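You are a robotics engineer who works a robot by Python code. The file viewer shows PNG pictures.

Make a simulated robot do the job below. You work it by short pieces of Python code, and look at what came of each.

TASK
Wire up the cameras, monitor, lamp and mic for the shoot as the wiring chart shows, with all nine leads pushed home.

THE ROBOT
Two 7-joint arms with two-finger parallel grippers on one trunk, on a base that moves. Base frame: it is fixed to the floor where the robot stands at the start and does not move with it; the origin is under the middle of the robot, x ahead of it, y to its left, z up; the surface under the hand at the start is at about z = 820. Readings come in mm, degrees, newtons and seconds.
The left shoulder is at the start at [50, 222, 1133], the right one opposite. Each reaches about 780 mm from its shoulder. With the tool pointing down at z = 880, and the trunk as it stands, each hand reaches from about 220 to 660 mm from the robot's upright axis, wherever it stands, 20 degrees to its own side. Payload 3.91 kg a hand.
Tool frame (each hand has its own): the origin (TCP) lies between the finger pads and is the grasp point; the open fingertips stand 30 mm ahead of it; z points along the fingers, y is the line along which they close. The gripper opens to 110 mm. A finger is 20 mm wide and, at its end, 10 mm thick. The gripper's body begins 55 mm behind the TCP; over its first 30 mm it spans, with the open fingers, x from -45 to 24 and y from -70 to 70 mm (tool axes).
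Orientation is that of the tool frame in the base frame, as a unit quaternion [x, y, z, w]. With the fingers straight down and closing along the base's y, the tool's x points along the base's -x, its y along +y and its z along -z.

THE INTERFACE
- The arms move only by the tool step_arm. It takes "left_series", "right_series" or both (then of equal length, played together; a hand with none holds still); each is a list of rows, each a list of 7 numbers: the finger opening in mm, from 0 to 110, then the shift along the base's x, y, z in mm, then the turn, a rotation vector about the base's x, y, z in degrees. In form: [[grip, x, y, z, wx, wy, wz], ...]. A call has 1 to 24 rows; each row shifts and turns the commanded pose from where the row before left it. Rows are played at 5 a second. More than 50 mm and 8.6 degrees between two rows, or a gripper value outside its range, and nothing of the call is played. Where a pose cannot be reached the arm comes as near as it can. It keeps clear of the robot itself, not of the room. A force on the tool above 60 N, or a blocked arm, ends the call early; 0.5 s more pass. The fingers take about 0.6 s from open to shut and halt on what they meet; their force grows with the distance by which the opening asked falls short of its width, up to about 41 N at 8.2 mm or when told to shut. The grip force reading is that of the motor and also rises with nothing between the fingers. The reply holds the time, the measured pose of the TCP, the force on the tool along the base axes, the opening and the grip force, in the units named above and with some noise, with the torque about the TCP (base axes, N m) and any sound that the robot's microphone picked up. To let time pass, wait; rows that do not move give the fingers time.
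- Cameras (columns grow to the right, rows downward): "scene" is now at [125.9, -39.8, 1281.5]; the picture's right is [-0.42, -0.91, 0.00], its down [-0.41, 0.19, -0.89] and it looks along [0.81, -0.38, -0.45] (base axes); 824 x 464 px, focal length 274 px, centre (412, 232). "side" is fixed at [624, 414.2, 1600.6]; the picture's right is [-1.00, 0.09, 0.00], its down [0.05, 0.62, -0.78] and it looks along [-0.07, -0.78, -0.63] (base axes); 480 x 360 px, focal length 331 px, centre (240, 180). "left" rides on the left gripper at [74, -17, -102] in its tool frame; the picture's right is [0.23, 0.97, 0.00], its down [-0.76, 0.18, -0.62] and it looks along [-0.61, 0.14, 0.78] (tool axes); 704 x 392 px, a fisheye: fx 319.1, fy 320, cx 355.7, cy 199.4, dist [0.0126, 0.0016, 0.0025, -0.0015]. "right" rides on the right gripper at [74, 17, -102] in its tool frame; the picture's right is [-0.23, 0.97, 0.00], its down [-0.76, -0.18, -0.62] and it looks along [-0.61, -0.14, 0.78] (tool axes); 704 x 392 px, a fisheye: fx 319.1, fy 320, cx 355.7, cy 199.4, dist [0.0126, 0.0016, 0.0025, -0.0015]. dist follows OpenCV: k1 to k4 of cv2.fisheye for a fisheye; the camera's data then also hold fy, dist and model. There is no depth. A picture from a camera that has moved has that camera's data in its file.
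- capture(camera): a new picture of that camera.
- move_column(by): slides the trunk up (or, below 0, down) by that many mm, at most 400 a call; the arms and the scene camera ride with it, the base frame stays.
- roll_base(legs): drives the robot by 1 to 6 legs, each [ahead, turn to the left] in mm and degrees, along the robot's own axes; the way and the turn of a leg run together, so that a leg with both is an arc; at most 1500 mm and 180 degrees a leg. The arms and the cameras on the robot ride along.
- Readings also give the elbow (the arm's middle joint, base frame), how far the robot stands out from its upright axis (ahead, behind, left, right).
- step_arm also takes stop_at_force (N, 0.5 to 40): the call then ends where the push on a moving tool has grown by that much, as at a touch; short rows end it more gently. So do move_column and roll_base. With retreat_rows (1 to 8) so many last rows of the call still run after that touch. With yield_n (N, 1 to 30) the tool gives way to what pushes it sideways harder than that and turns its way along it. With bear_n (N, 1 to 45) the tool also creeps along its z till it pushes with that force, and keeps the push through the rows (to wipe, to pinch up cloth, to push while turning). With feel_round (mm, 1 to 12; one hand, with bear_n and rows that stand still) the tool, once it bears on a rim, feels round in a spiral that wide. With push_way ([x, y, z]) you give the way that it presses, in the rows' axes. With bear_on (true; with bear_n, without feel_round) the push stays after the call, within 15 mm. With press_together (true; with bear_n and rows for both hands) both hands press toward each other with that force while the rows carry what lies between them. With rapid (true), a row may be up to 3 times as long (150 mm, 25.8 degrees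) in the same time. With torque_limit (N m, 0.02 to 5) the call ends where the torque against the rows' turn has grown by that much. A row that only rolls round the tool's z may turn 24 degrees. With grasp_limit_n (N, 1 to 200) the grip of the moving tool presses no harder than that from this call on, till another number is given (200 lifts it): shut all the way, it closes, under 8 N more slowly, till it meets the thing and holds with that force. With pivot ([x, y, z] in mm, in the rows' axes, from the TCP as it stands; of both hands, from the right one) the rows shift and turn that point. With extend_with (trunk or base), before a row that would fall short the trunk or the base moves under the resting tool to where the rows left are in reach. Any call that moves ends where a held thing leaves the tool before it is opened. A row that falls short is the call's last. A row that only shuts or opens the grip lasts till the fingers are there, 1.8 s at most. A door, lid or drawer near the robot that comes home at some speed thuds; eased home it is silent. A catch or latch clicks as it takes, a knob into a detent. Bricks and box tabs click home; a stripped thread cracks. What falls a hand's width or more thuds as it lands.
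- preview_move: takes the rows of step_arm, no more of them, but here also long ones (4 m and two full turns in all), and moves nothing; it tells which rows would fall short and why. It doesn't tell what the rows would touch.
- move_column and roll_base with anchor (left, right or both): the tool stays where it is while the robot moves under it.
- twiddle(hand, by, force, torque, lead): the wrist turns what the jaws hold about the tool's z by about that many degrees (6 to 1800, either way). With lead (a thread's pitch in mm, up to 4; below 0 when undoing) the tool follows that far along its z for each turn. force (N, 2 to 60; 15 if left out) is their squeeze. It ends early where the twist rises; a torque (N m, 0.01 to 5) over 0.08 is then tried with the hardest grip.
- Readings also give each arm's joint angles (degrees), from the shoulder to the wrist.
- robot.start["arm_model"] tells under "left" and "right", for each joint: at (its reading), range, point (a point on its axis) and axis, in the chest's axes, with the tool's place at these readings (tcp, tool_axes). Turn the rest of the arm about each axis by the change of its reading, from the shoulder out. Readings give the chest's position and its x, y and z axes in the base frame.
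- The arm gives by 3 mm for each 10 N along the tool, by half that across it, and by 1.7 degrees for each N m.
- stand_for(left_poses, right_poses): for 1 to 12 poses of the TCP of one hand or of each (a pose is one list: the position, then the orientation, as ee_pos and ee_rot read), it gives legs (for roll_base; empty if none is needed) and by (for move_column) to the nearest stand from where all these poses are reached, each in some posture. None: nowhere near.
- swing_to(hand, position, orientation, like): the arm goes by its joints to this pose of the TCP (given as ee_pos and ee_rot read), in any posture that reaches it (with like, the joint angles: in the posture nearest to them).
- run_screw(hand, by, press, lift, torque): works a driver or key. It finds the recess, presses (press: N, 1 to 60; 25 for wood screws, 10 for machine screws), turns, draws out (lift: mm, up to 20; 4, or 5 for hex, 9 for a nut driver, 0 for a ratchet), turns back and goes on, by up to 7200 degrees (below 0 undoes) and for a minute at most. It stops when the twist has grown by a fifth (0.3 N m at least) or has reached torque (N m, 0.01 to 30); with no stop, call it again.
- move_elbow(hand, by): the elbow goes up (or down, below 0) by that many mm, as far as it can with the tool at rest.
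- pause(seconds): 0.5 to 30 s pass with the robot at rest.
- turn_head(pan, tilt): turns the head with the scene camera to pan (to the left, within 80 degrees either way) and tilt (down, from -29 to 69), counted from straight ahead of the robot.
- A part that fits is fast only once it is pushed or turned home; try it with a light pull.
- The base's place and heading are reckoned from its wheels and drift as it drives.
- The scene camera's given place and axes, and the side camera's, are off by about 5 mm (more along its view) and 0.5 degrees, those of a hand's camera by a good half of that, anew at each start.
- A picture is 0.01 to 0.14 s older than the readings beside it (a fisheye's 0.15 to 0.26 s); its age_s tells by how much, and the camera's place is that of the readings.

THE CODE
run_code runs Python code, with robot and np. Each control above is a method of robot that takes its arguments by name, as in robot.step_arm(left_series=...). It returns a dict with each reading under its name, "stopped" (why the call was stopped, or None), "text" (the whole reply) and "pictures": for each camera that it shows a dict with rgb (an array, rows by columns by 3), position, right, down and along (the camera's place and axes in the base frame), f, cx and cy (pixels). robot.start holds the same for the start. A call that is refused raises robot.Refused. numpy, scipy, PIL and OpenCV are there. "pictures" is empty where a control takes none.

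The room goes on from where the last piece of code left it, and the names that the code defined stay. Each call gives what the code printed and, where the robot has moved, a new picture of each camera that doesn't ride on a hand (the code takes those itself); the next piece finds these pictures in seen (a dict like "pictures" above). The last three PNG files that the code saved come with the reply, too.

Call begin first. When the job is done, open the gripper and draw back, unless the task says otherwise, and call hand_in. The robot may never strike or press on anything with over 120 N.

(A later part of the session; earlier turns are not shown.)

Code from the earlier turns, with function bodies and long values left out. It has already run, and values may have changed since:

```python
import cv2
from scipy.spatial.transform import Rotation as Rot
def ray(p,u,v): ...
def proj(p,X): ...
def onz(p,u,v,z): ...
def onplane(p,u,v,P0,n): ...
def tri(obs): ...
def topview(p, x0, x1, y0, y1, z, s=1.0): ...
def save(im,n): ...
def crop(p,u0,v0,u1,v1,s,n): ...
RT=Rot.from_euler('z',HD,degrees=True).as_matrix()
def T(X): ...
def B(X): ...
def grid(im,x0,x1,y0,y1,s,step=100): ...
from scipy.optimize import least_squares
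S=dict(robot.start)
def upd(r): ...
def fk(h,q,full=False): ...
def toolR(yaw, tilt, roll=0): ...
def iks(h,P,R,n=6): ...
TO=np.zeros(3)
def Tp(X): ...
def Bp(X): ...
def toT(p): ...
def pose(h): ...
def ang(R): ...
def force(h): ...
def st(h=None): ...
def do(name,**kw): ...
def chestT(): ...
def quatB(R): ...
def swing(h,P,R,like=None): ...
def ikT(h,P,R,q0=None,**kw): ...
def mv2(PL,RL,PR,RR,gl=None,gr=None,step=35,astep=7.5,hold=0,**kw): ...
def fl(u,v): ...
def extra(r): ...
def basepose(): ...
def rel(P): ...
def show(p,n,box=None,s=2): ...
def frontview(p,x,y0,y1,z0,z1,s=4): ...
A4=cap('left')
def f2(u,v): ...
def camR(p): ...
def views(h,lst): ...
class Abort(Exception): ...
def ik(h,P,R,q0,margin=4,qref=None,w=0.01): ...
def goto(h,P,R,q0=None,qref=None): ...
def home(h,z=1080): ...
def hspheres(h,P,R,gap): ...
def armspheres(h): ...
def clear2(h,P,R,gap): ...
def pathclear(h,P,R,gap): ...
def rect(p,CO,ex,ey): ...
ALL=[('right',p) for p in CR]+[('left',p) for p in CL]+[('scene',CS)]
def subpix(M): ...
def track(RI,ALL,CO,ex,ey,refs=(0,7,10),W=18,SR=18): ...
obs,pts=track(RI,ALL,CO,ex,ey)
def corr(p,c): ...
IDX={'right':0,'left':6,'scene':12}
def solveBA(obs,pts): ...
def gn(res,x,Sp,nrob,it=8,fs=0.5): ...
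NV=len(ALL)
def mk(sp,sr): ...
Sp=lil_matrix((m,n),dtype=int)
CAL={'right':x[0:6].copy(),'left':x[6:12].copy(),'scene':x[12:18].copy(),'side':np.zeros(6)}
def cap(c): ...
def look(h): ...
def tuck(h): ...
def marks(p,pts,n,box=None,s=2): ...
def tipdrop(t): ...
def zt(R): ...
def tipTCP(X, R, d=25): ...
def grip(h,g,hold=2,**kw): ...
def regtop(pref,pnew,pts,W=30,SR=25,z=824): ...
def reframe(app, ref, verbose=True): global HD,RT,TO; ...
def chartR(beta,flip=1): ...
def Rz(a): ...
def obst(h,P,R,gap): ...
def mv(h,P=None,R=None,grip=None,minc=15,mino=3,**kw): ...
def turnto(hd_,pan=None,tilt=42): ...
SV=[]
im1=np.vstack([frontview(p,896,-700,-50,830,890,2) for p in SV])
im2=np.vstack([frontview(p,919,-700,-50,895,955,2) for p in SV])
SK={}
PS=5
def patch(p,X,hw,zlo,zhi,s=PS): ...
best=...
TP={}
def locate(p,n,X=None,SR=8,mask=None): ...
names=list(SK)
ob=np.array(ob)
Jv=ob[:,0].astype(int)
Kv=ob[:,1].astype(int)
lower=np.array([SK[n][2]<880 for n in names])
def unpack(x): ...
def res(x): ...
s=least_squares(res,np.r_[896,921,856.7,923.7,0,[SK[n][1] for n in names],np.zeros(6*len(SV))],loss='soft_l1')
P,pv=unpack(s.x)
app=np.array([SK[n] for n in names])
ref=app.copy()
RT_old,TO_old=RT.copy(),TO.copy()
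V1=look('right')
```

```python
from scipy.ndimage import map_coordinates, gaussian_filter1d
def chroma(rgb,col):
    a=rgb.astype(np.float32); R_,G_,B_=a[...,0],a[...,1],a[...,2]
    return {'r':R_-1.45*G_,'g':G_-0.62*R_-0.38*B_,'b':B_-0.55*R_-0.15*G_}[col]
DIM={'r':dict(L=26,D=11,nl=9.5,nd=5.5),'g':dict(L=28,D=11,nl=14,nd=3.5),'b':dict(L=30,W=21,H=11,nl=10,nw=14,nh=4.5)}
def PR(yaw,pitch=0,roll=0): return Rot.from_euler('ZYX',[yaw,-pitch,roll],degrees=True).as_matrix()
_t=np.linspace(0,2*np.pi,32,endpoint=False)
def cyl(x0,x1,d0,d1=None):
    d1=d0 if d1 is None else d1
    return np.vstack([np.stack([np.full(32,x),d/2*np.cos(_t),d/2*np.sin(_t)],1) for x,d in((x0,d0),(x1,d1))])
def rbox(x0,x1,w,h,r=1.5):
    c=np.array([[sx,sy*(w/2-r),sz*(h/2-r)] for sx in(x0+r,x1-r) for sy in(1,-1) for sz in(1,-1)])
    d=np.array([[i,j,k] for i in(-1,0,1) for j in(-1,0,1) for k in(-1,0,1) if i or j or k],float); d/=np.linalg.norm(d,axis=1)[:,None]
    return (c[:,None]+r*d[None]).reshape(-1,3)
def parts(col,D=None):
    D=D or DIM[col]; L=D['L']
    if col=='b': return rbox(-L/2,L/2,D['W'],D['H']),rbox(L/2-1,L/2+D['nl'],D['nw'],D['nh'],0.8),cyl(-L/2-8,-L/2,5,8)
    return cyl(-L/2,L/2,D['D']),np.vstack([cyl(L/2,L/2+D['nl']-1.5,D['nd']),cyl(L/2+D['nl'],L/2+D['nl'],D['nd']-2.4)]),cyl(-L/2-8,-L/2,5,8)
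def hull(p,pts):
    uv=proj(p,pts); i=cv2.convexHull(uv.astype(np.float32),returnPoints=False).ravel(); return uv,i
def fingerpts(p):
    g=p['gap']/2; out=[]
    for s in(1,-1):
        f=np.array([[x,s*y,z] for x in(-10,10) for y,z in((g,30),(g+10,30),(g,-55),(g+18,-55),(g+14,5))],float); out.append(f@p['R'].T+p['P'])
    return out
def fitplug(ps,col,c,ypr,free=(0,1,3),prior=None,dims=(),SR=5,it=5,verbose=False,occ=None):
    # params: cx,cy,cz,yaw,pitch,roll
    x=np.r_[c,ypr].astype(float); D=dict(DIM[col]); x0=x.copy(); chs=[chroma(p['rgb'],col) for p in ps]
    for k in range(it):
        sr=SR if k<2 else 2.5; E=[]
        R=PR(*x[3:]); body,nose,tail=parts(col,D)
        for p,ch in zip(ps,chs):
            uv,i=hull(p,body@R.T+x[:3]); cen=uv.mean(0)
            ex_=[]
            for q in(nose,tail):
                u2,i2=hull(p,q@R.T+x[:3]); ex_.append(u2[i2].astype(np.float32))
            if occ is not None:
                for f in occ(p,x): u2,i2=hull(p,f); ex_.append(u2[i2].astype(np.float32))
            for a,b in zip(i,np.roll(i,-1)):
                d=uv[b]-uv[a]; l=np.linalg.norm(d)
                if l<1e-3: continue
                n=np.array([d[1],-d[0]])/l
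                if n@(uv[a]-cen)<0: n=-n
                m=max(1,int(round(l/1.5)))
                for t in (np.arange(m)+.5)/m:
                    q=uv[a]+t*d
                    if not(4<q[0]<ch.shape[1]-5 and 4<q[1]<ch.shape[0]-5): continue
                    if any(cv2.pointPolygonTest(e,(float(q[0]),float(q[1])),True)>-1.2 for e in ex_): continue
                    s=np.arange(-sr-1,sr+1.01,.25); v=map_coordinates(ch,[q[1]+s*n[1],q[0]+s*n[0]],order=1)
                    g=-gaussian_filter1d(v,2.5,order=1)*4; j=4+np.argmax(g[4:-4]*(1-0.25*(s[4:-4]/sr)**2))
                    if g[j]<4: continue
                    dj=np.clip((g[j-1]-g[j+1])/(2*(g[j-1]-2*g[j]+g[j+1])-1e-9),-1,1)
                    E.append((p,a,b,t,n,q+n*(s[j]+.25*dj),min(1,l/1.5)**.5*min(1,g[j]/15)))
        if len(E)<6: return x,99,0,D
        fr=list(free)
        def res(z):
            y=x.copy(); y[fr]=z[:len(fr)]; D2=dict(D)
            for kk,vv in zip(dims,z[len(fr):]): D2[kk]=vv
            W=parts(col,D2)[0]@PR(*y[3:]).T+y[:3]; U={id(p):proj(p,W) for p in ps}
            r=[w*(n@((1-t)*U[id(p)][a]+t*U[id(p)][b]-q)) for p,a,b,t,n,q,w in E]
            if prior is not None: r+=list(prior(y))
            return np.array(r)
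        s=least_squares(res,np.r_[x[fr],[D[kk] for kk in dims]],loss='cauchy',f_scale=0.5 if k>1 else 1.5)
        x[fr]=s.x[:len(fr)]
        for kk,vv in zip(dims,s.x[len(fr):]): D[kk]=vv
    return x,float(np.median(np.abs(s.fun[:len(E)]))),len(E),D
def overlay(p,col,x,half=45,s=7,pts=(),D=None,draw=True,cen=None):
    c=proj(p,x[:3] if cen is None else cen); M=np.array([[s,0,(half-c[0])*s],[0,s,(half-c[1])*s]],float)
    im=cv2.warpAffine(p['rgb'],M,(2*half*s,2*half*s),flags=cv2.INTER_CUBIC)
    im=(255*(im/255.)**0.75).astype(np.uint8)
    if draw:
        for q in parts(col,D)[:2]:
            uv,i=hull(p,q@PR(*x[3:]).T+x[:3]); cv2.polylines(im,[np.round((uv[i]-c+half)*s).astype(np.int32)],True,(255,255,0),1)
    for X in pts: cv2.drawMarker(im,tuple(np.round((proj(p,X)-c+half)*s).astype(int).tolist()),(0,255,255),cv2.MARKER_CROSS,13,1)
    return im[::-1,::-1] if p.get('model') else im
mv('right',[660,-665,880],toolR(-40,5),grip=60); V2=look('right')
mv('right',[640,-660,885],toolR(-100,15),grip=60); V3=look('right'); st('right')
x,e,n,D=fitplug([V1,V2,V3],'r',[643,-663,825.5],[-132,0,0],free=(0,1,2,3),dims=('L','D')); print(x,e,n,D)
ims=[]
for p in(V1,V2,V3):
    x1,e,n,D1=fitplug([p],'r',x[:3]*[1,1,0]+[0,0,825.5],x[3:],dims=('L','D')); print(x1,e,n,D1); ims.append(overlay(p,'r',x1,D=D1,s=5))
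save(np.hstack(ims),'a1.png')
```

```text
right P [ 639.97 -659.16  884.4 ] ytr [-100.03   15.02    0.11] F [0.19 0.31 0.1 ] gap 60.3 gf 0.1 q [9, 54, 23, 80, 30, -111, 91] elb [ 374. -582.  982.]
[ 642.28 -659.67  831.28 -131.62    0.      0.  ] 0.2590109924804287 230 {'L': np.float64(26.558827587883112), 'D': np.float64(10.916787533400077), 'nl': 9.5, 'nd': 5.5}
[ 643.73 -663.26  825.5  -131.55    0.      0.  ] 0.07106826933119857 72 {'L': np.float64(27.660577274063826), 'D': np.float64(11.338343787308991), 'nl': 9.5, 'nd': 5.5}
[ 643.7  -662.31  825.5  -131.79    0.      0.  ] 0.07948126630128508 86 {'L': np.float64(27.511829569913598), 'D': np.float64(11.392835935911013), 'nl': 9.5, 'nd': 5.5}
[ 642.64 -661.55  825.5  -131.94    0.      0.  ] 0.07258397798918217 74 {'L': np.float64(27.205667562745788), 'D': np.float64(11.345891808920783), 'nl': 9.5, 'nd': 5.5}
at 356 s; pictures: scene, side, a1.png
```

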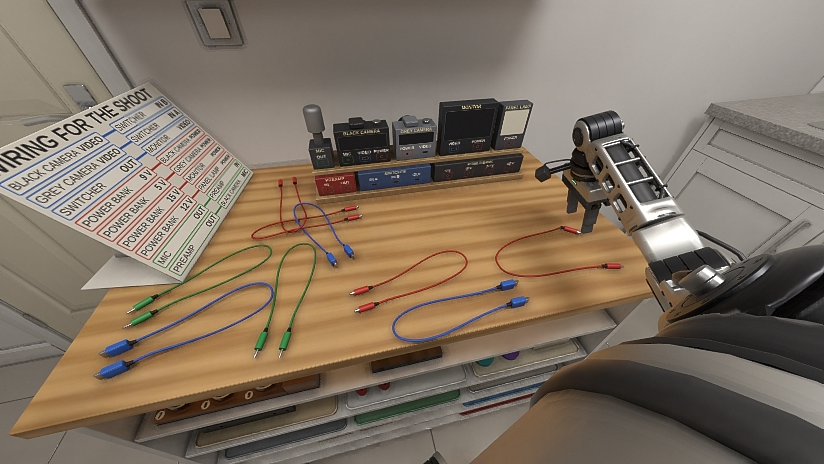

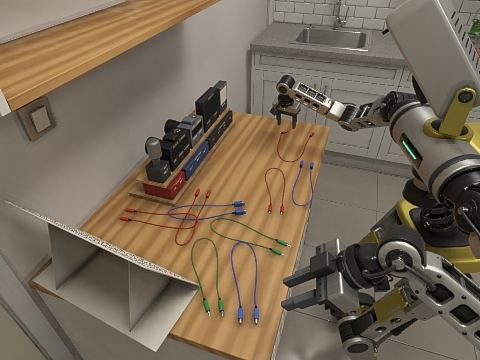

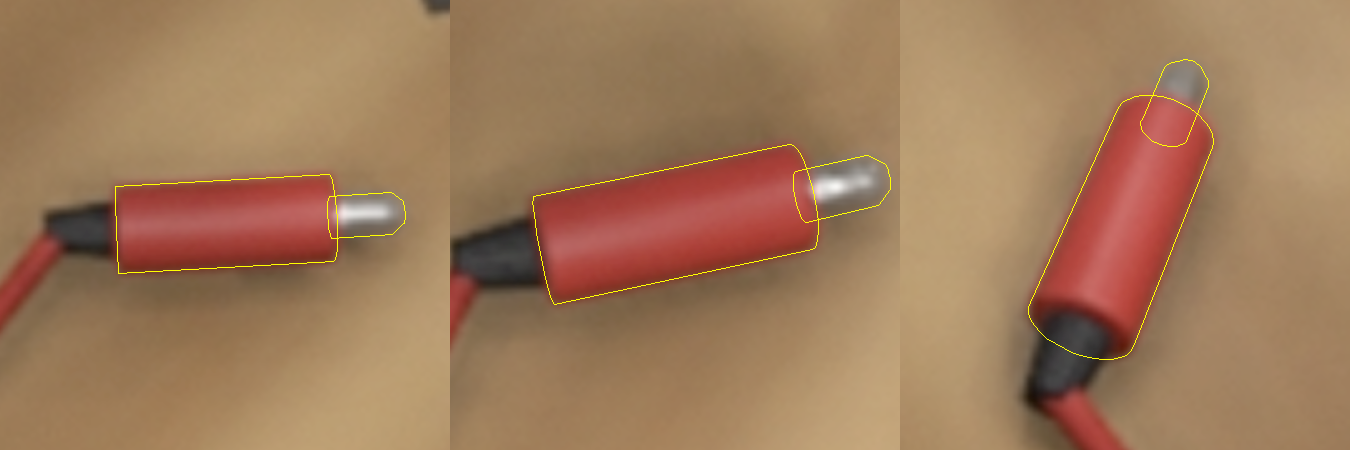

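```python
DIM['r'].update(L=27.4,D=11.3)
ZP={'r':825.6,'g':825.5,'b':825.5}
def gpose(c,yaw,tilt,back,dz=0.5):
    R=toolR(yaw,tilt); a=Rz(yaw)@[1,0,0]; cor=np.array([c[0],c[1],820+dz])-back*a
    if tilt<0: cor[2]+=20*np.sin(np.radians(-tilt))
    return cor-30*R[:,2]-10*R[:,0],R
def backfor(col,tilt): return 20*np.cos(np.radians(tilt))-(DIM[col]['L']/2-2.5) if tilt>15 else 11
def fing(p,x): return fingerpts(p)
def hoverfit(h,col,x,tilt,up=28,opening=None,zc=None,roll=0,rep=2):
    x=np.array(x,float)
    if opening is None: opening=(DIM[col].get('D') or (DIM[col]['W'] if abs(x[5])<45 else DIM[col]['H']))+14
    for k in range(rep):
        P,R=gpose(x,x[3],tilt,backfor(col,tilt)); mv(h,P+[0,0,up],R,grip=opening,fix=False); p=look(h)
        y,e,n,_=fitplug([p],col,x[:3],x[3:],SR=7,occ=fing); print('  fit',y,round(e,2),n)
        if e>0.35 or n<20: save(overlay(p,col,y),'a1.png'); raise Abort('bad fit')
        d=np.linalg.norm(y[:2]-x[:2]); da=abs(y[3]-x[3]); x=y
        if d<4 and da<5: break
    return x,p
def descend(h,col,x,tilt,dz=0.5,back=None):
    P,R=gpose(x,x[3],tilt,backfor(col,tilt) if back is None else back,dz)
    mv(h,P+[0,0,8],R,step=10,fix=False,hold=1); mv(h,P,R,step=3,hold=2,tol=1.0); st(h)
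x,p=hoverfit('right','r',[643,-662,825.6,-131.7,0,0],0); i1=overlay(p,'r',x,s=5)
descend('right','r',x,0)
p=cap('right'); i2=overlay(p,'r',x,s=5)
grip('right',0); st('right'); p=look('right'); i3=overlay(p,'r',x,s=5)
save(np.hstack([i1,i2,i3]),'a1.png')
```

```text
fit [ 642.83 -660.78  825.6  -131.83    0.      0.  ] 0.08 78
right P [ 644.13 -659.38  850.4 ] ytr [-132.07   -0.02   -0.11] F [ 0.04 -0.09 -0.3 ] gap 25.1 gf 0.1 q [14, 47, 33, 71, 29, -110, 112] elb [ 385. -559.  960.]
right P [ 644.13 -659.38  850.3 ] ytr [-132.07   -0.02   -0.11] F [ 0.31 -0.19  0.7 ] gap 10.3 gf 40.7 q [14, 47, 33, 71, 29, -110, 112] elb [ 385. -559.  960.]
at 361 s; pictures: scene, side, a1.png
```

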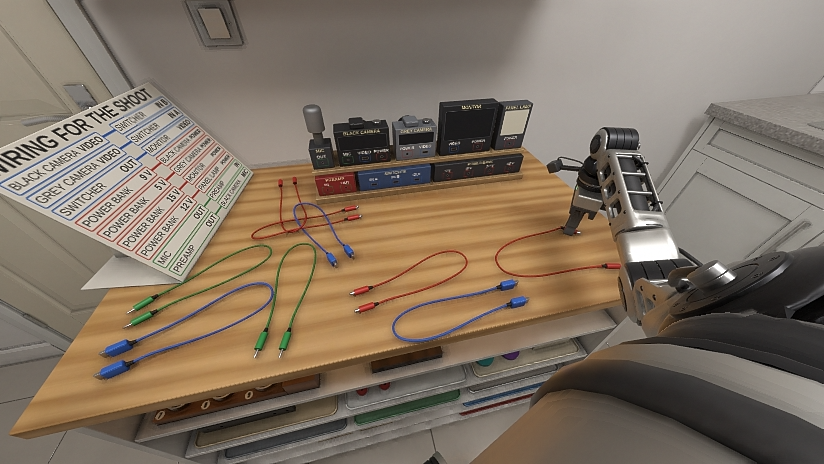

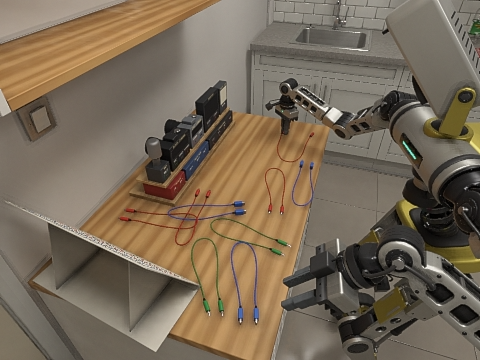

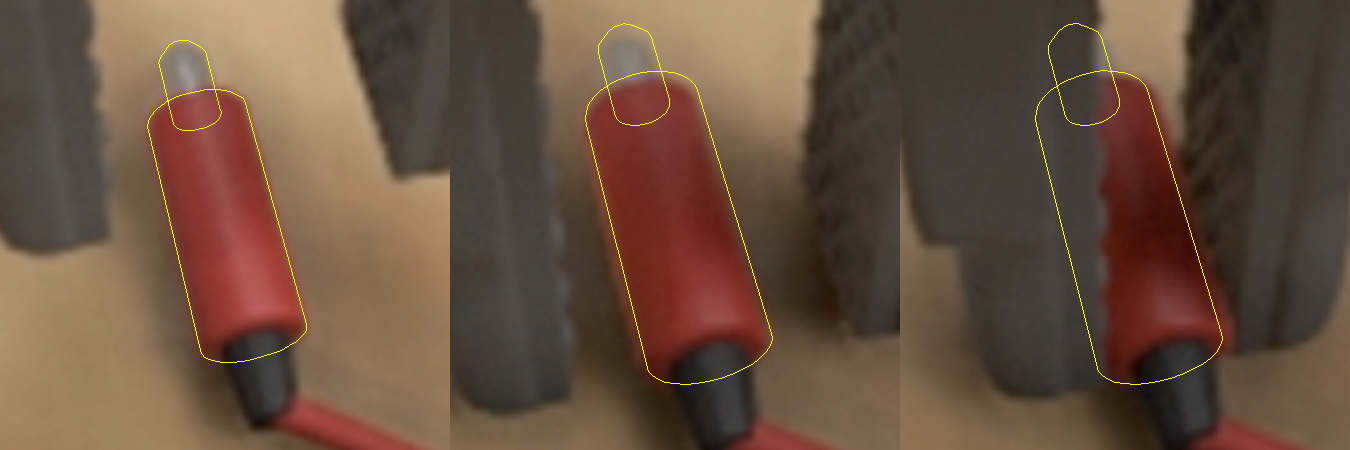

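```python
def restage(h,col,x,tilt0,XY,yaw=0,lift=15,tilt=32,back0=None):
    # plug held as grasped (tilt0); set down at XY,yaw ; open; refit; regrasp with tilt
    P,R=pose(h); mv(h,P+[0,0,lift],R,step=8,fix=False)
    b=backfor(col,tilt0) if back0 is None else back0
    P,R=gpose(XY,yaw,tilt0,b); mv(h,P+[0,0,lift],R,step=15,astep=6,fix=False)
    mv(h,P+[0,0,0.5],R,step=5,hold=1,fix=False)
    w=DIM[col].get('D') or DIM[col]['W']
    grip(h,w+3); grip(h,w+12,hold=1)
    mv(h,P+[0,0,20],R,step=10,fix=False)
    return np.r_[XY[0],XY[1],ZP[col],yaw,0,0]
x=restage('right','r',x,0,[740,-623])
x,p=hoverfit('right','r',x,32,up=15); i1=overlay(p,'r',x,s=5)
descend('right','r',x,32)
p2=cap('right'); x2,e,n,_=fitplug([p2],'r',x[:3],x[3:],occ=fing); print(x2,e,n); i2=overlay(p2,'r',x2,s=5)
grip('right',0); st('right'); p3=look('right'); i3=overlay(p3,'r',x2,s=5)
save(np.hstack([i1,i2,i3]),'a1.png'); show(p3,'a2.png')
```

```text
fit [ 741.02 -627.74  825.6    -4.89    0.      0.  ] 0.36 28
Traceback (most recent call last):
  File "code50", line 13, in <module>
    x,p=hoverfit('right','r',x,32,up=15); i1=overlay(p,'r',x,s=5)
        ~~~~~~~~^^^^^^^^^^^^^^^^^^^^^^^^
  File "code49", line 16, in hoverfit
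    if e>0.35 or n<20: save(overlay(p,col,y),'a1.png'); raise Abort('bad fit')
                                                        ^^^^^^^^^^^^^^^^^^^^^^
Abort: bad fit
at 373 s; pictures: scene, side, a1.png
```

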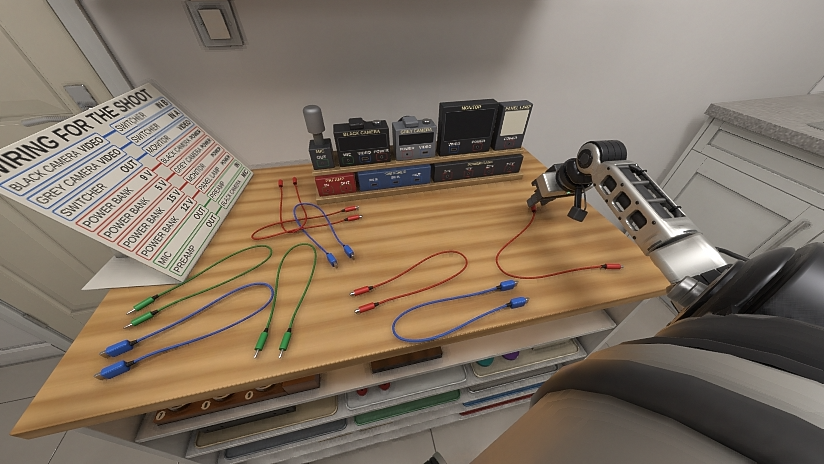

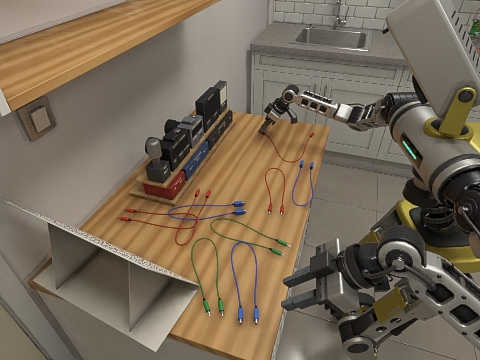

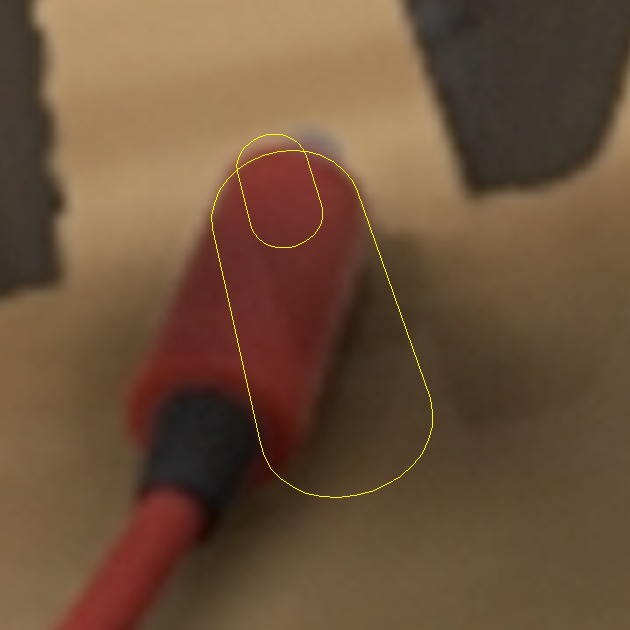

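```python
def detect(p,col,c,rad=25,yaws=range(-180,180,8),roll=0,zc=None,s=2):
    z=(ZP[col] if abs(roll)<45 else 830.5) if zc is None else zc
    H=rad+40; x0,x1,y0,y1=c[0]-H,c[0]+H,c[1]-H,c[1]+H
    tv=topview(p,x0,x1,y0,y1,z,s); ch=np.clip(chroma(tv,col),-10,45); dark=np.clip(70-tv.astype(np.float32).max(2),0,30)
    o=p['position']; best=(-1e9,); T_=36*s
    def poly(W):
        q=o+(W-o)*((z-o[2])/(W[:,2:3]-o[2])); uv=np.stack([(c[1]-q[:,1])*s+T_,(c[0]-q[:,0])*s+T_],1).astype(np.float32)
        m=np.zeros((2*T_+1,2*T_+1),np.uint8); cv2.fillConvexPoly(m,np.round(cv2.convexHull(uv)).astype(np.int32),1); return m
    for yaw in yaws:
        b,nz,tl=[poly(q@PR(yaw,0,roll).T+[c[0],c[1],z]) for q in parts(col)]
        ring=cv2.dilate(b,np.ones((4*s+1,4*s+1),np.uint8))-b; ring[tl>0]=0; bi=b.copy(); 
        tl2=tl*(1-b); 
        if (Rz(yaw)@[1,0,0])@(np.array([c[0],c[1],z])-o)>0: bi[tl>0]=0; tl2=tl
        K=(bi/bi.sum()-ring/max(ring.sum(),1)).astype(np.float32)
        M=cv2.matchTemplate(ch,K,cv2.TM_CCORR)
        if tl2.sum()>5: M=M+0.25*cv2.matchTemplate(dark,(tl2/tl2.sum()).astype(np.float32),cv2.TM_CCORR)
        _,mx,_,(u,v)=cv2.minMaxLoc(M)
        if mx>best[0]: best=(mx,x1-(v+T_)/s,y1-(u+T_)/s,yaw)
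    return np.array([best[1],best[2],z,best[3],0,roll]),best[0]
def see(p,col,x,rad=20,dy=60,zc=None):
    x0,sc_=detect(p,col,x[:3],rad,np.arange(x[3]-dy,x[3]+dy+1,6),roll=x[5],zc=zc)
    y,e,n,_=fitplug([p],col,x0[:3],x0[3:],SR=4,occ=fing if p.get('model') else None); print('  see',y,'score',round(sc_),'e',round(e,2),n)
    return y,e,n
def hoverfit(h,col,x,tilt,up=28,opening=None,rep=3,rad=20,dy=60):
    x=np.array(x,float)
    if opening is None: opening=(DIM[col].get('D') or (DIM[col]['W'] if abs(x[5])<45 else DIM[col]['H']))+14
    for k in range(rep):
        P,R=gpose(x,x[3],tilt,backfor(col,tilt)); mv(h,P+[0,0,up],R,grip=opening,fix=False); p=look(h)
        y,e,n=see(p,col,x,rad,dy)
        if e>0.35 or n<20: save(overlay(p,col,y),'a1.png'); show(p,'a2.png'); raise Abort('bad fit')
        d=np.linalg.norm(y[:2]-x[:2]); da=abs(y[3]-x[3]); x=y
        if d<4 and da<6: break
    return x,p
x,p=hoverfit('right','r',x,32,up=20); i1=overlay(p,'r',x,s=5)
descend('right','r',x,32)
p2=cap('right'); x2,e,n,_=fitplug([p2],'r',x[:3],x[3:],occ=fing); print(x2,e,n); i2=overlay(p2,'r',x2,s=5)
grip('right',0); st('right'); p3=look('right'); i3=overlay(p3,'r',x2,s=5)
save(np.hstack([i1,i2,i3]),'a1.png'); show(p3,'a2.png')
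```

```text
see [ 743.31 -623.21  825.6   -24.86    0.      0.  ] score 47 e 0.13 61
  see [ 744.82 -623.33  825.6   -24.93    0.      0.  ] score 44 e 0.14 60
right P [ 733.21 -618.04  850.8 ] ytr [-25.03  31.91   0.04] F [-0.74  0.43  0.5 ] gap 25.8 gf 0.6 q [4, 50, 18, 83, 31, -75, 28] elb [ 357. -574.  964.]
[ 741.36 -623.03  825.6   -25.03    0.      0.  ] 0.1561051787922006 56
right P [ 733.17 -617.95  850.9 ] ytr [-25.18  32.17   0.08] F [0.56 0.47 1.8 ] gap 10.2 gf 41.5 q [4, 49, 18, 84, 31, -74, 28] elb [ 360. -575.  958.]
at 379 s; pictures: scene, side, a1.png, a2.png
```

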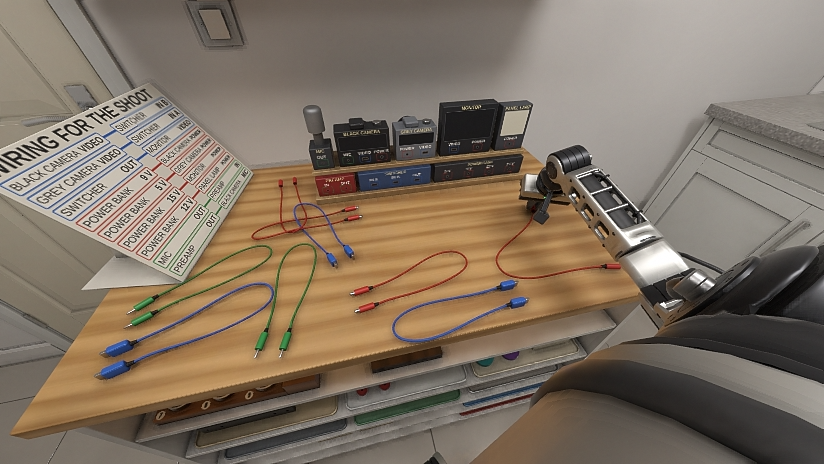

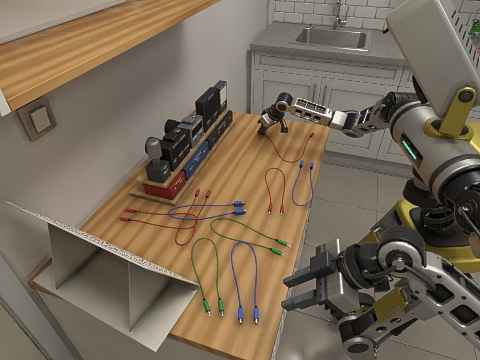

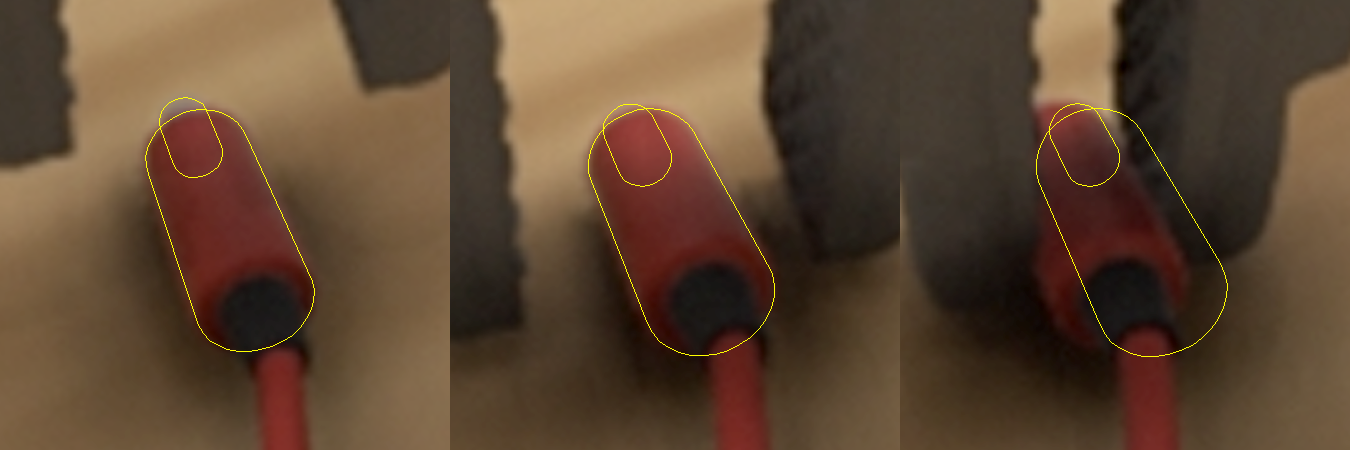

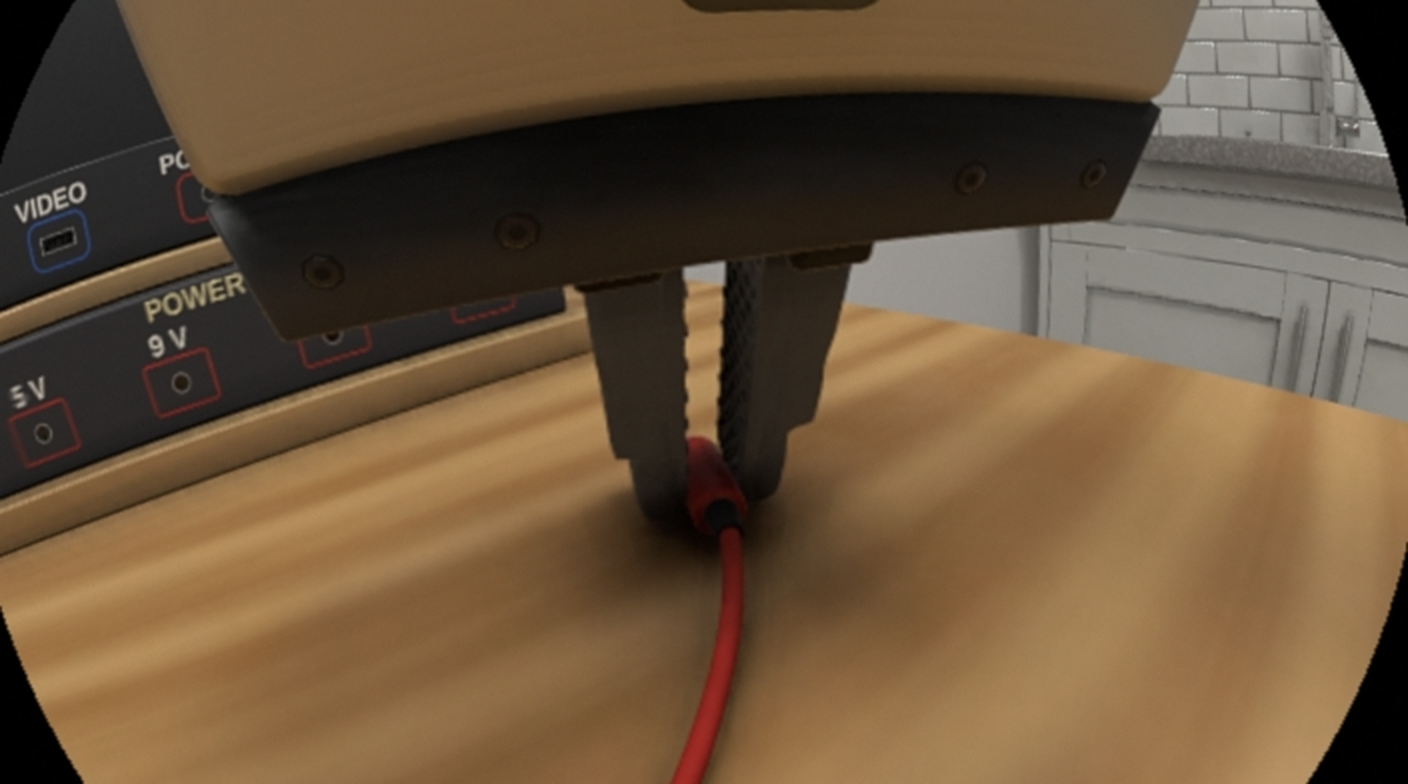

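```python
def cornerview(p,s=12,half=14):
    out=[]
    for sg in(1,-1):
        X=p['R']@[10,sg*p['gap']/2,30]+p['P']; X2=p['R']@[-10,sg*p['gap']/2,30]+p['P']; X3=p['R']@[10,sg*(p['gap']/2+10),30]+p['P']
        out.append(overlay(p,'r',np.r_[X,0,0,0],half=half,s=s,pts=[X,X2,X3],draw=False))
    return np.vstack(out)
save(np.hstack([cornerview(p) for p in(SV[0],SV[3],V1,p2)]),'a1.png')
for p in(SV[0],SV[3],V1,p2,p3): print(p['R'].T@(p['position']-p['P']),np.degrees(Rot.from_matrix(p['R'].T@camR(p)).as_rotvec()))
```

```text
[ 73.4   18.65 -99.6 ] [-27.21 -34.35  98.63]
[  74.09   18.43 -101.27] [-27.2  -34.47  98.61]
[  74.35   19.13 -101.64] [-27.35 -34.34  98.6 ]
[  74.89   19.49 -101.15] [-27.11 -34.31  98.61]
[  73.66   21.29 -100.4 ] [-27.24 -34.54  98.58]
at 379 s; pictures: a1.png
```

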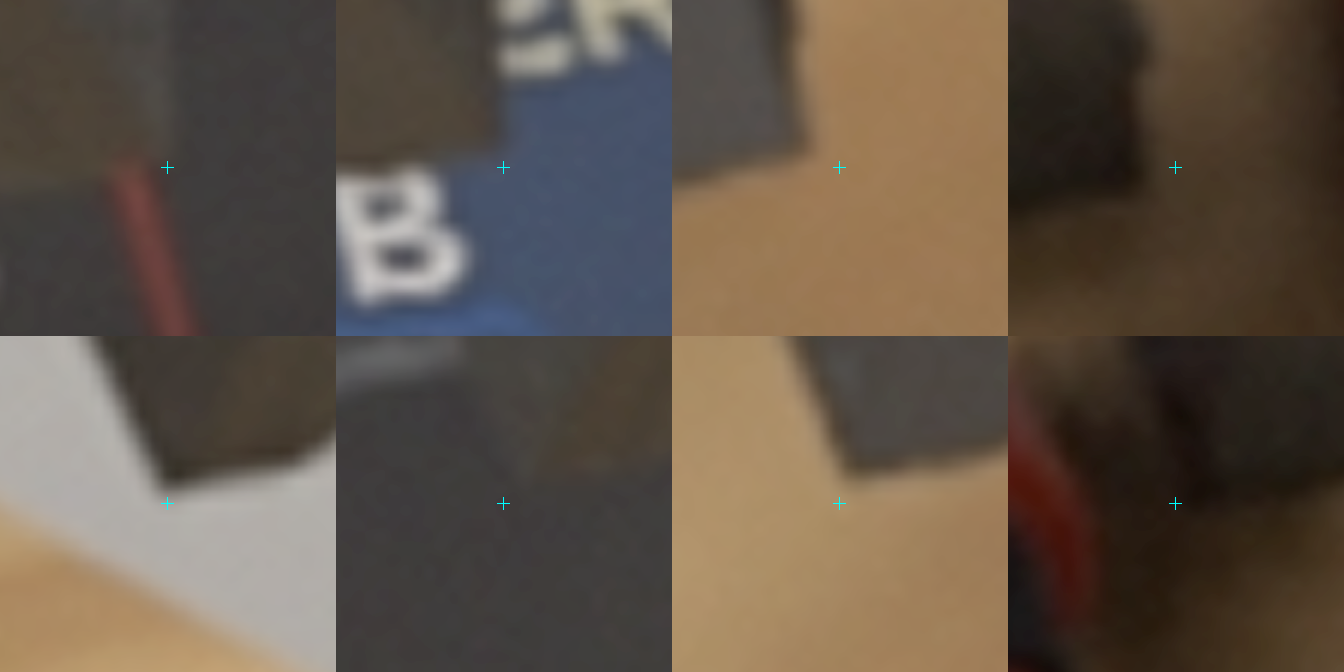

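```python
for nm,L_,PV in(('SV',SV,pv),):
    M=np.array([p['R'].T@(p['position']-p['P']) for p in L_]); Mt=np.array([p['R'].T@(p['position']+camR(p)@v[:3]-p['P']) for p,v in zip(L_,PV)])
    print(M); print(Mt); print(M.std(0),(Mt-M).std(0),Mt.std(0),Mt.mean(0))
x_,r_,Cv=gn(mk(0.7,0.1),np.r_[np.zeros(21+6*NV),pts.ravel()],Sp,len(obs)*2,fs=1.0)
pv_=x_[21:21+6*NV].reshape(-1,6)
for h,sl in(('right',slice(0,10)),('left',slice(10,20))):
    L_=[p for _,p in ALL[sl]]; c=x_[IDX[h]:IDX[h]+6]
    M=np.array([p['R'].T@(corr(p,c)['position']-p['P']) for p in L_]); Mt=np.array([p['R'].T@(corr(p,c+v)['position']-p['P']) for p,v in zip(L_,pv_[sl])])
    print(h,'rep-vs-tcp',M.std(0),'true-vs-rep',(Mt-M).std(0),'true-vs-tcp',Mt.std(0),Mt.mean(0))
    print('   rot',np.array([np.degrees(Rot.from_matrix(p['R'].T@camR(corr(p,c+v))).as_rotvec()) for p,v in zip(L_,pv_[sl])]).std(0))
```

```text
[[  73.4    18.65  -99.6 ]
 [  73.46   18.08 -101.12]
 [  73.74   20.27 -100.23]
 [  74.09   18.43 -101.27]
 [  75.29   19.3  -101.64]
 [  74.04   20.86 -101.06]
 [  74.31   18.84 -101.71]]
[[  73.93   18.53 -100.29]
 [  73.9    18.21 -100.46]
 [  73.95   20.11 -100.24]
 [  73.04   19.26 -101.62]
 [  74.76   19.37 -100.79]
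 [  74.1    19.81 -101.29]
 [  74.52   19.11 -101.91]]
[0.59 0.94 0.71] [0.53 0.53 0.51] [0.5  0.62 0.62] [  74.03   19.2  -100.94]
right rep-vs-tcp [1.04 0.88 1.08] true-vs-rep [0.62 0.56 0.54] true-vs-tcp [0.62 0.68 0.79] [  73.6    19.48 -100.75]
   rot [0.07 0.08 0.05]
left rep-vs-tcp [0.54 1.11 0.91] true-vs-rep [0.6  0.46 0.65] true-vs-tcp [0.51 0.7  0.52] [ 71.65 -13.43 -99.92]
   rot [0.06 0.09 0.05]
at 379 s; pictures: none, as the robot has not moved
```

```python
RM={}
for h,sl in(('right',slice(0,10)),('left',slice(10,20))):
    L_=[p for _,p in ALL[sl]]
    RM[h]=Rot.from_matrix([p['R'].T@camR(corr(p,CAL[h])) for p in L_]).mean().as_matrix()
MT={'right':np.array([73.8,19.35,-100.85]),'left':np.array([71.65,-13.4,-99.9])}
def toolcam(h,p,m=None):
    q=dict(p); q['position']=MT[h] if m is None else m; q['right'],q['down'],q['along']=RM[h].T; q['P']=np.zeros(3); q['R']=np.eye(3); return q
O=[]
for p,offs in((SV[0],[(.3,-.5),(-.3,-.7)]),(SV[3],[(0,-1.5),(2.3,-2.5)]),(V1,[(-2.5,-1.3),(.4,-2.1)]),(p2,[(-2.7,2.),(1.5,.7)])):
    for sg,o in zip((1,-1),offs):
        X=p['R']@[10,sg*p['gap']/2,30]+p['P']; O.append((sg,p['gap'],proj(p,X)-np.array(o)))
def res(z): return np.r_[np.concatenate([proj(toolcam('right',V1,z[:3]),[10,sg*(g/2+z[3]),30])-uv for sg,g,uv in O])/.4,(z[:3]-MT['right'])/2]
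s=least_squares(res,np.r_[MT['right'],0]); print(s.x,s.fun*.4)
# left hand: pictures at several gaps against the light floor
LG=[]
for g in(110,60,20):
    grip('left',g,hold=3); LG.append(look('left'))
save(np.hstack([cornerview(toolcam('left',p)) for p in LG]+[cornerview(toolcam('left',A4|{'gap':110.1}))]),'a1.png'); show(LG[1],'a2.png')
```

```text
[  75.1    19.37 -101.77    0.98] [ 0.09  0.41 -0.17  0.17 -0.12 -0.02  0.15 -0.43  0.27 -0.25 -0.35 -0.37 -0.14  0.44  0.2   0.01  0.26  0.   -0.18]
at 384 s; pictures: scene, side, a1.png, a2.png
```

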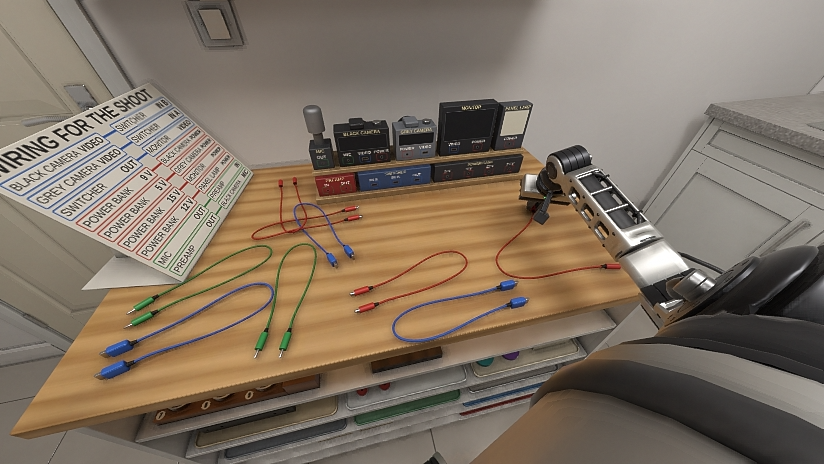

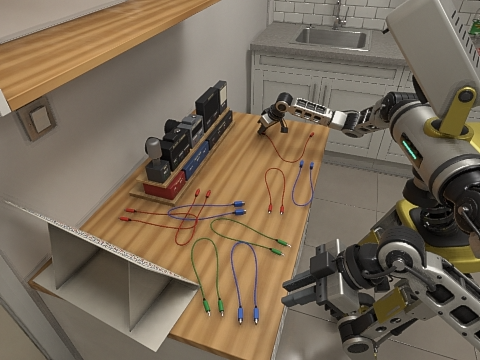

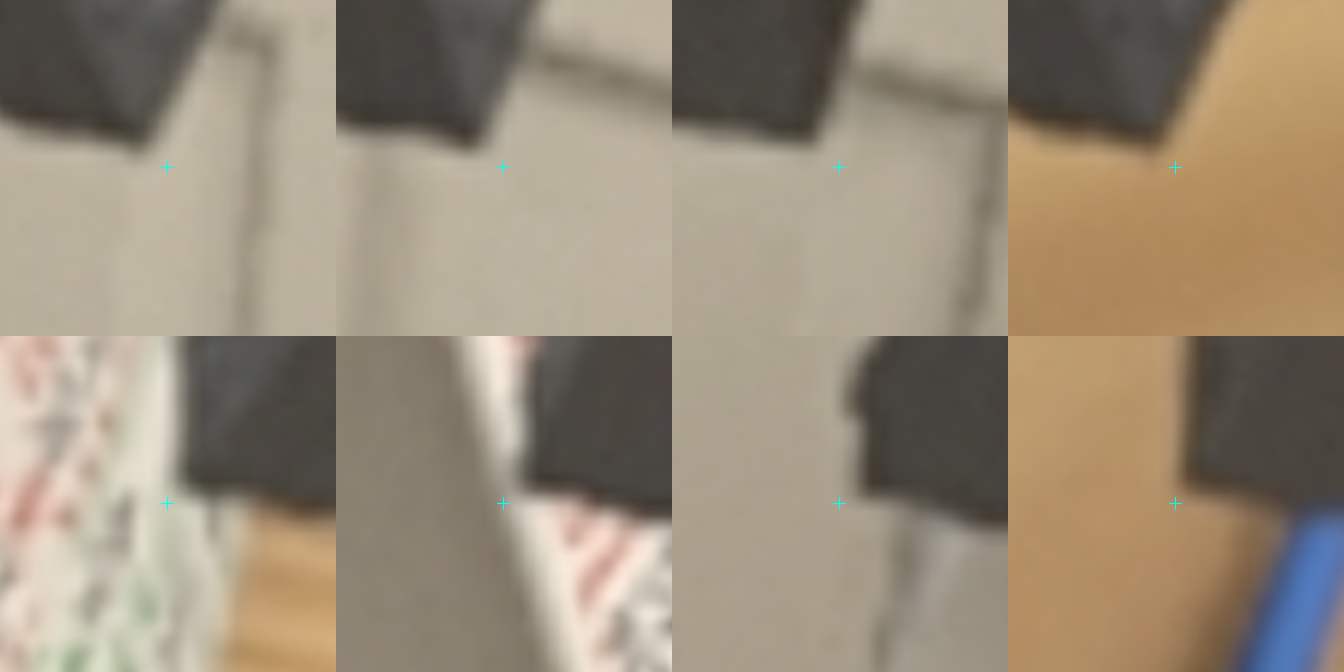

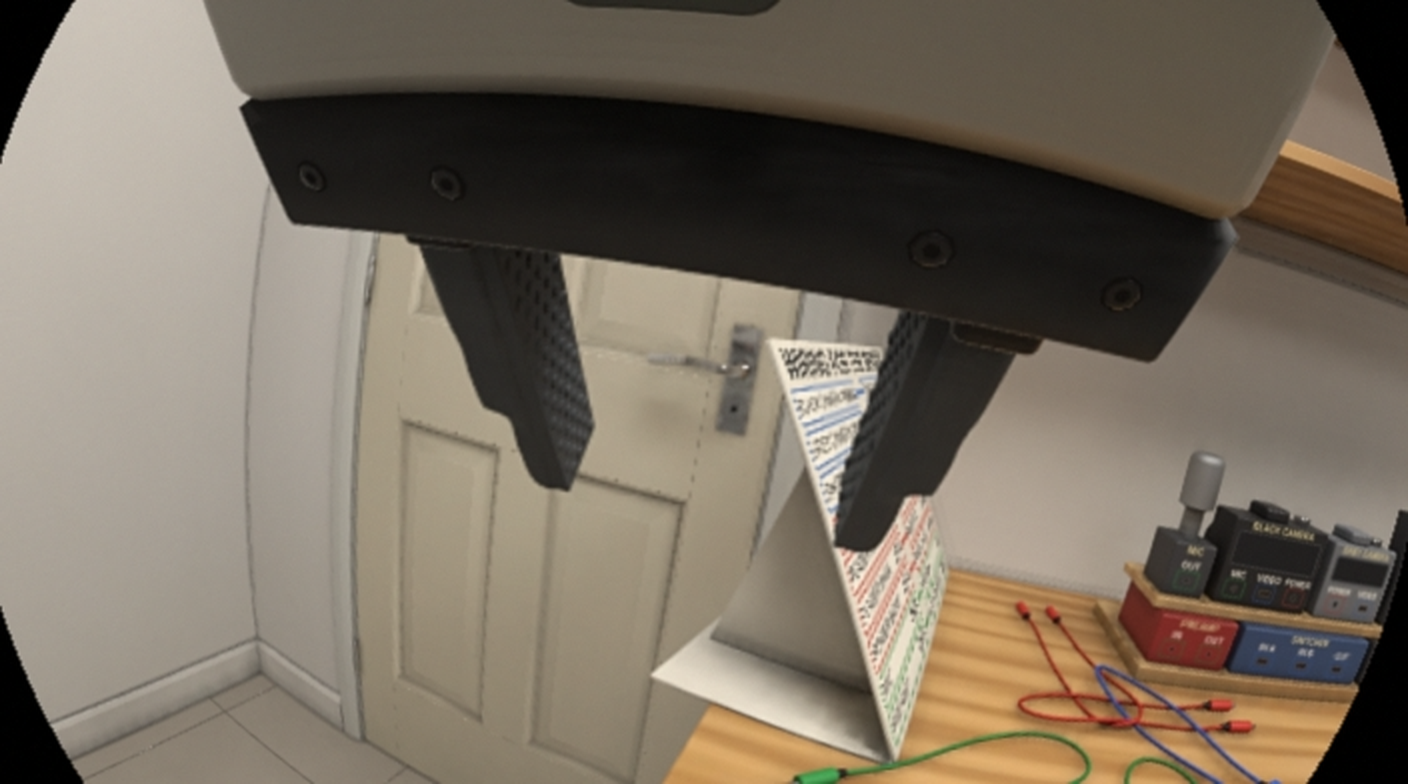

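```python
MT['right']=np.array([74.1,19.36,-101.2])
def setpose(h,p,P,R):
    q=dict(p); q['P']=np.array(P,float); q['R']=R; q['position']=q['P']+R@MT[h]; q['right'],q['down'],q['along']=(R@RM[h]).T; return q
def cap(c):
    p=robot.capture(camera=c)['pictures'][c]; q=corr(toT(p),CAL[c])
    if c in('left','right'):
        P,R=pose(c); R2=camR(q)@RM[c].T; Rf=Rot.from_matrix([R,R2]).mean().as_matrix()
        cp=0.5*(q['position']+P+R@MT[c]); q=setpose(c,q,cp-Rf@MT[c],Rf); q['gap']=S[c+'_finger_gap']; q['Prep'],q['Rrep']=P,R; q['h']=c
    return q
def inhand(p,col,tilt,x0=None,free=(0,1,2,4),hz=None,sz=0.05):
    # virtual world: tool at yaw 0, lowest finger corner at (0,0,820)
    h=p['h']; P,R=gpose([0,0],0,tilt,0,0); q=setpose(h,p,P,R); hz=ZP[col] if hz is None else hz
    if x0 is None:
        x0,_=detect(q,col,[backfor(col,tilt),0,hz],5,[0],zc=hz)
    pr=lambda y:[(y[2]-(y[0]-2.5)*np.tan(np.radians(y[4]))-hz)/sz*0.15, y[4]/4*0.15, y[3]/1*.15,y[5]/1*.15]
    x,e,n,_=fitplug([q],col,x0[:3],x0[3:],free=free,prior=pr,occ=fing,SR=3)
    Rp=PR(*x[3:]); tip=x[:3]+Rp[:,0]*(DIM[col]['L']/2+DIM[col]['nl'])
    print('  inhand',x-[0,0,820,0,0,0],'e',round(e,2),n)
    return dict(x=x,tip=R.T@(tip-P),Rp=R.T@Rp,c=R.T@(x[:3]-P),img=overlay(q,col,x,s=7,half=32),col=col,tilt=tilt,e=e,n=n,h=h)
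p3=cap('right'); H0=inhand(p3,'r',32.1)
P,R=pose('right'); mv('right',P+[0,0,31],R,step=10,fix=False)
p4=look('right'); H1=inhand(p4,'r',32.1)
def aim(H,n,d,off=(0,0)):
    # tool pose that puts the tip d before socket n, plug along +x
    R=H['Rp'].T; return SK[n]+[-d,off[0],off[1]]-R@H['tip'],R
P,R=aim(H1,'p15',15); print(P,ang(R))
mv('right',P,R,step=15); p5=look('right'); H2=inhand(p5,'r',32.1); st('right')
save(np.hstack([H0['img'],H1['img'],H2['img']]),'a1.png'); marks(p5,[SK['p15'],SK['p12'],SK['p9'],p5['P']+p5['R']@H2['tip']],'a2.png',(150,100,550,330),3.5)
```

```text
inhand [3.33 0.21 5.64 0.   2.63 0.  ] e 0.05 10
  inhand [4.33 0.08 5.62 0.   0.48 0.  ] e 0.11 17
[ 846.51 -623.14  881.75] [-0.   31.62  0.  ]
  inhand [3.85 0.08 5.65 0.   1.77 0.  ] e 0.12 16
right P [ 846.28 -623.37  880.9 ] ytr [-0.04 31.27 -0.31] F [-0.04  0.09 -1.1 ] gap 10.2 gf 41.1 q [48, 50, -2, 37, 42, -65, -18] elb [ 475. -530. 1034.]
at 390 s; pictures: scene, side, a1.png, a2.png
```

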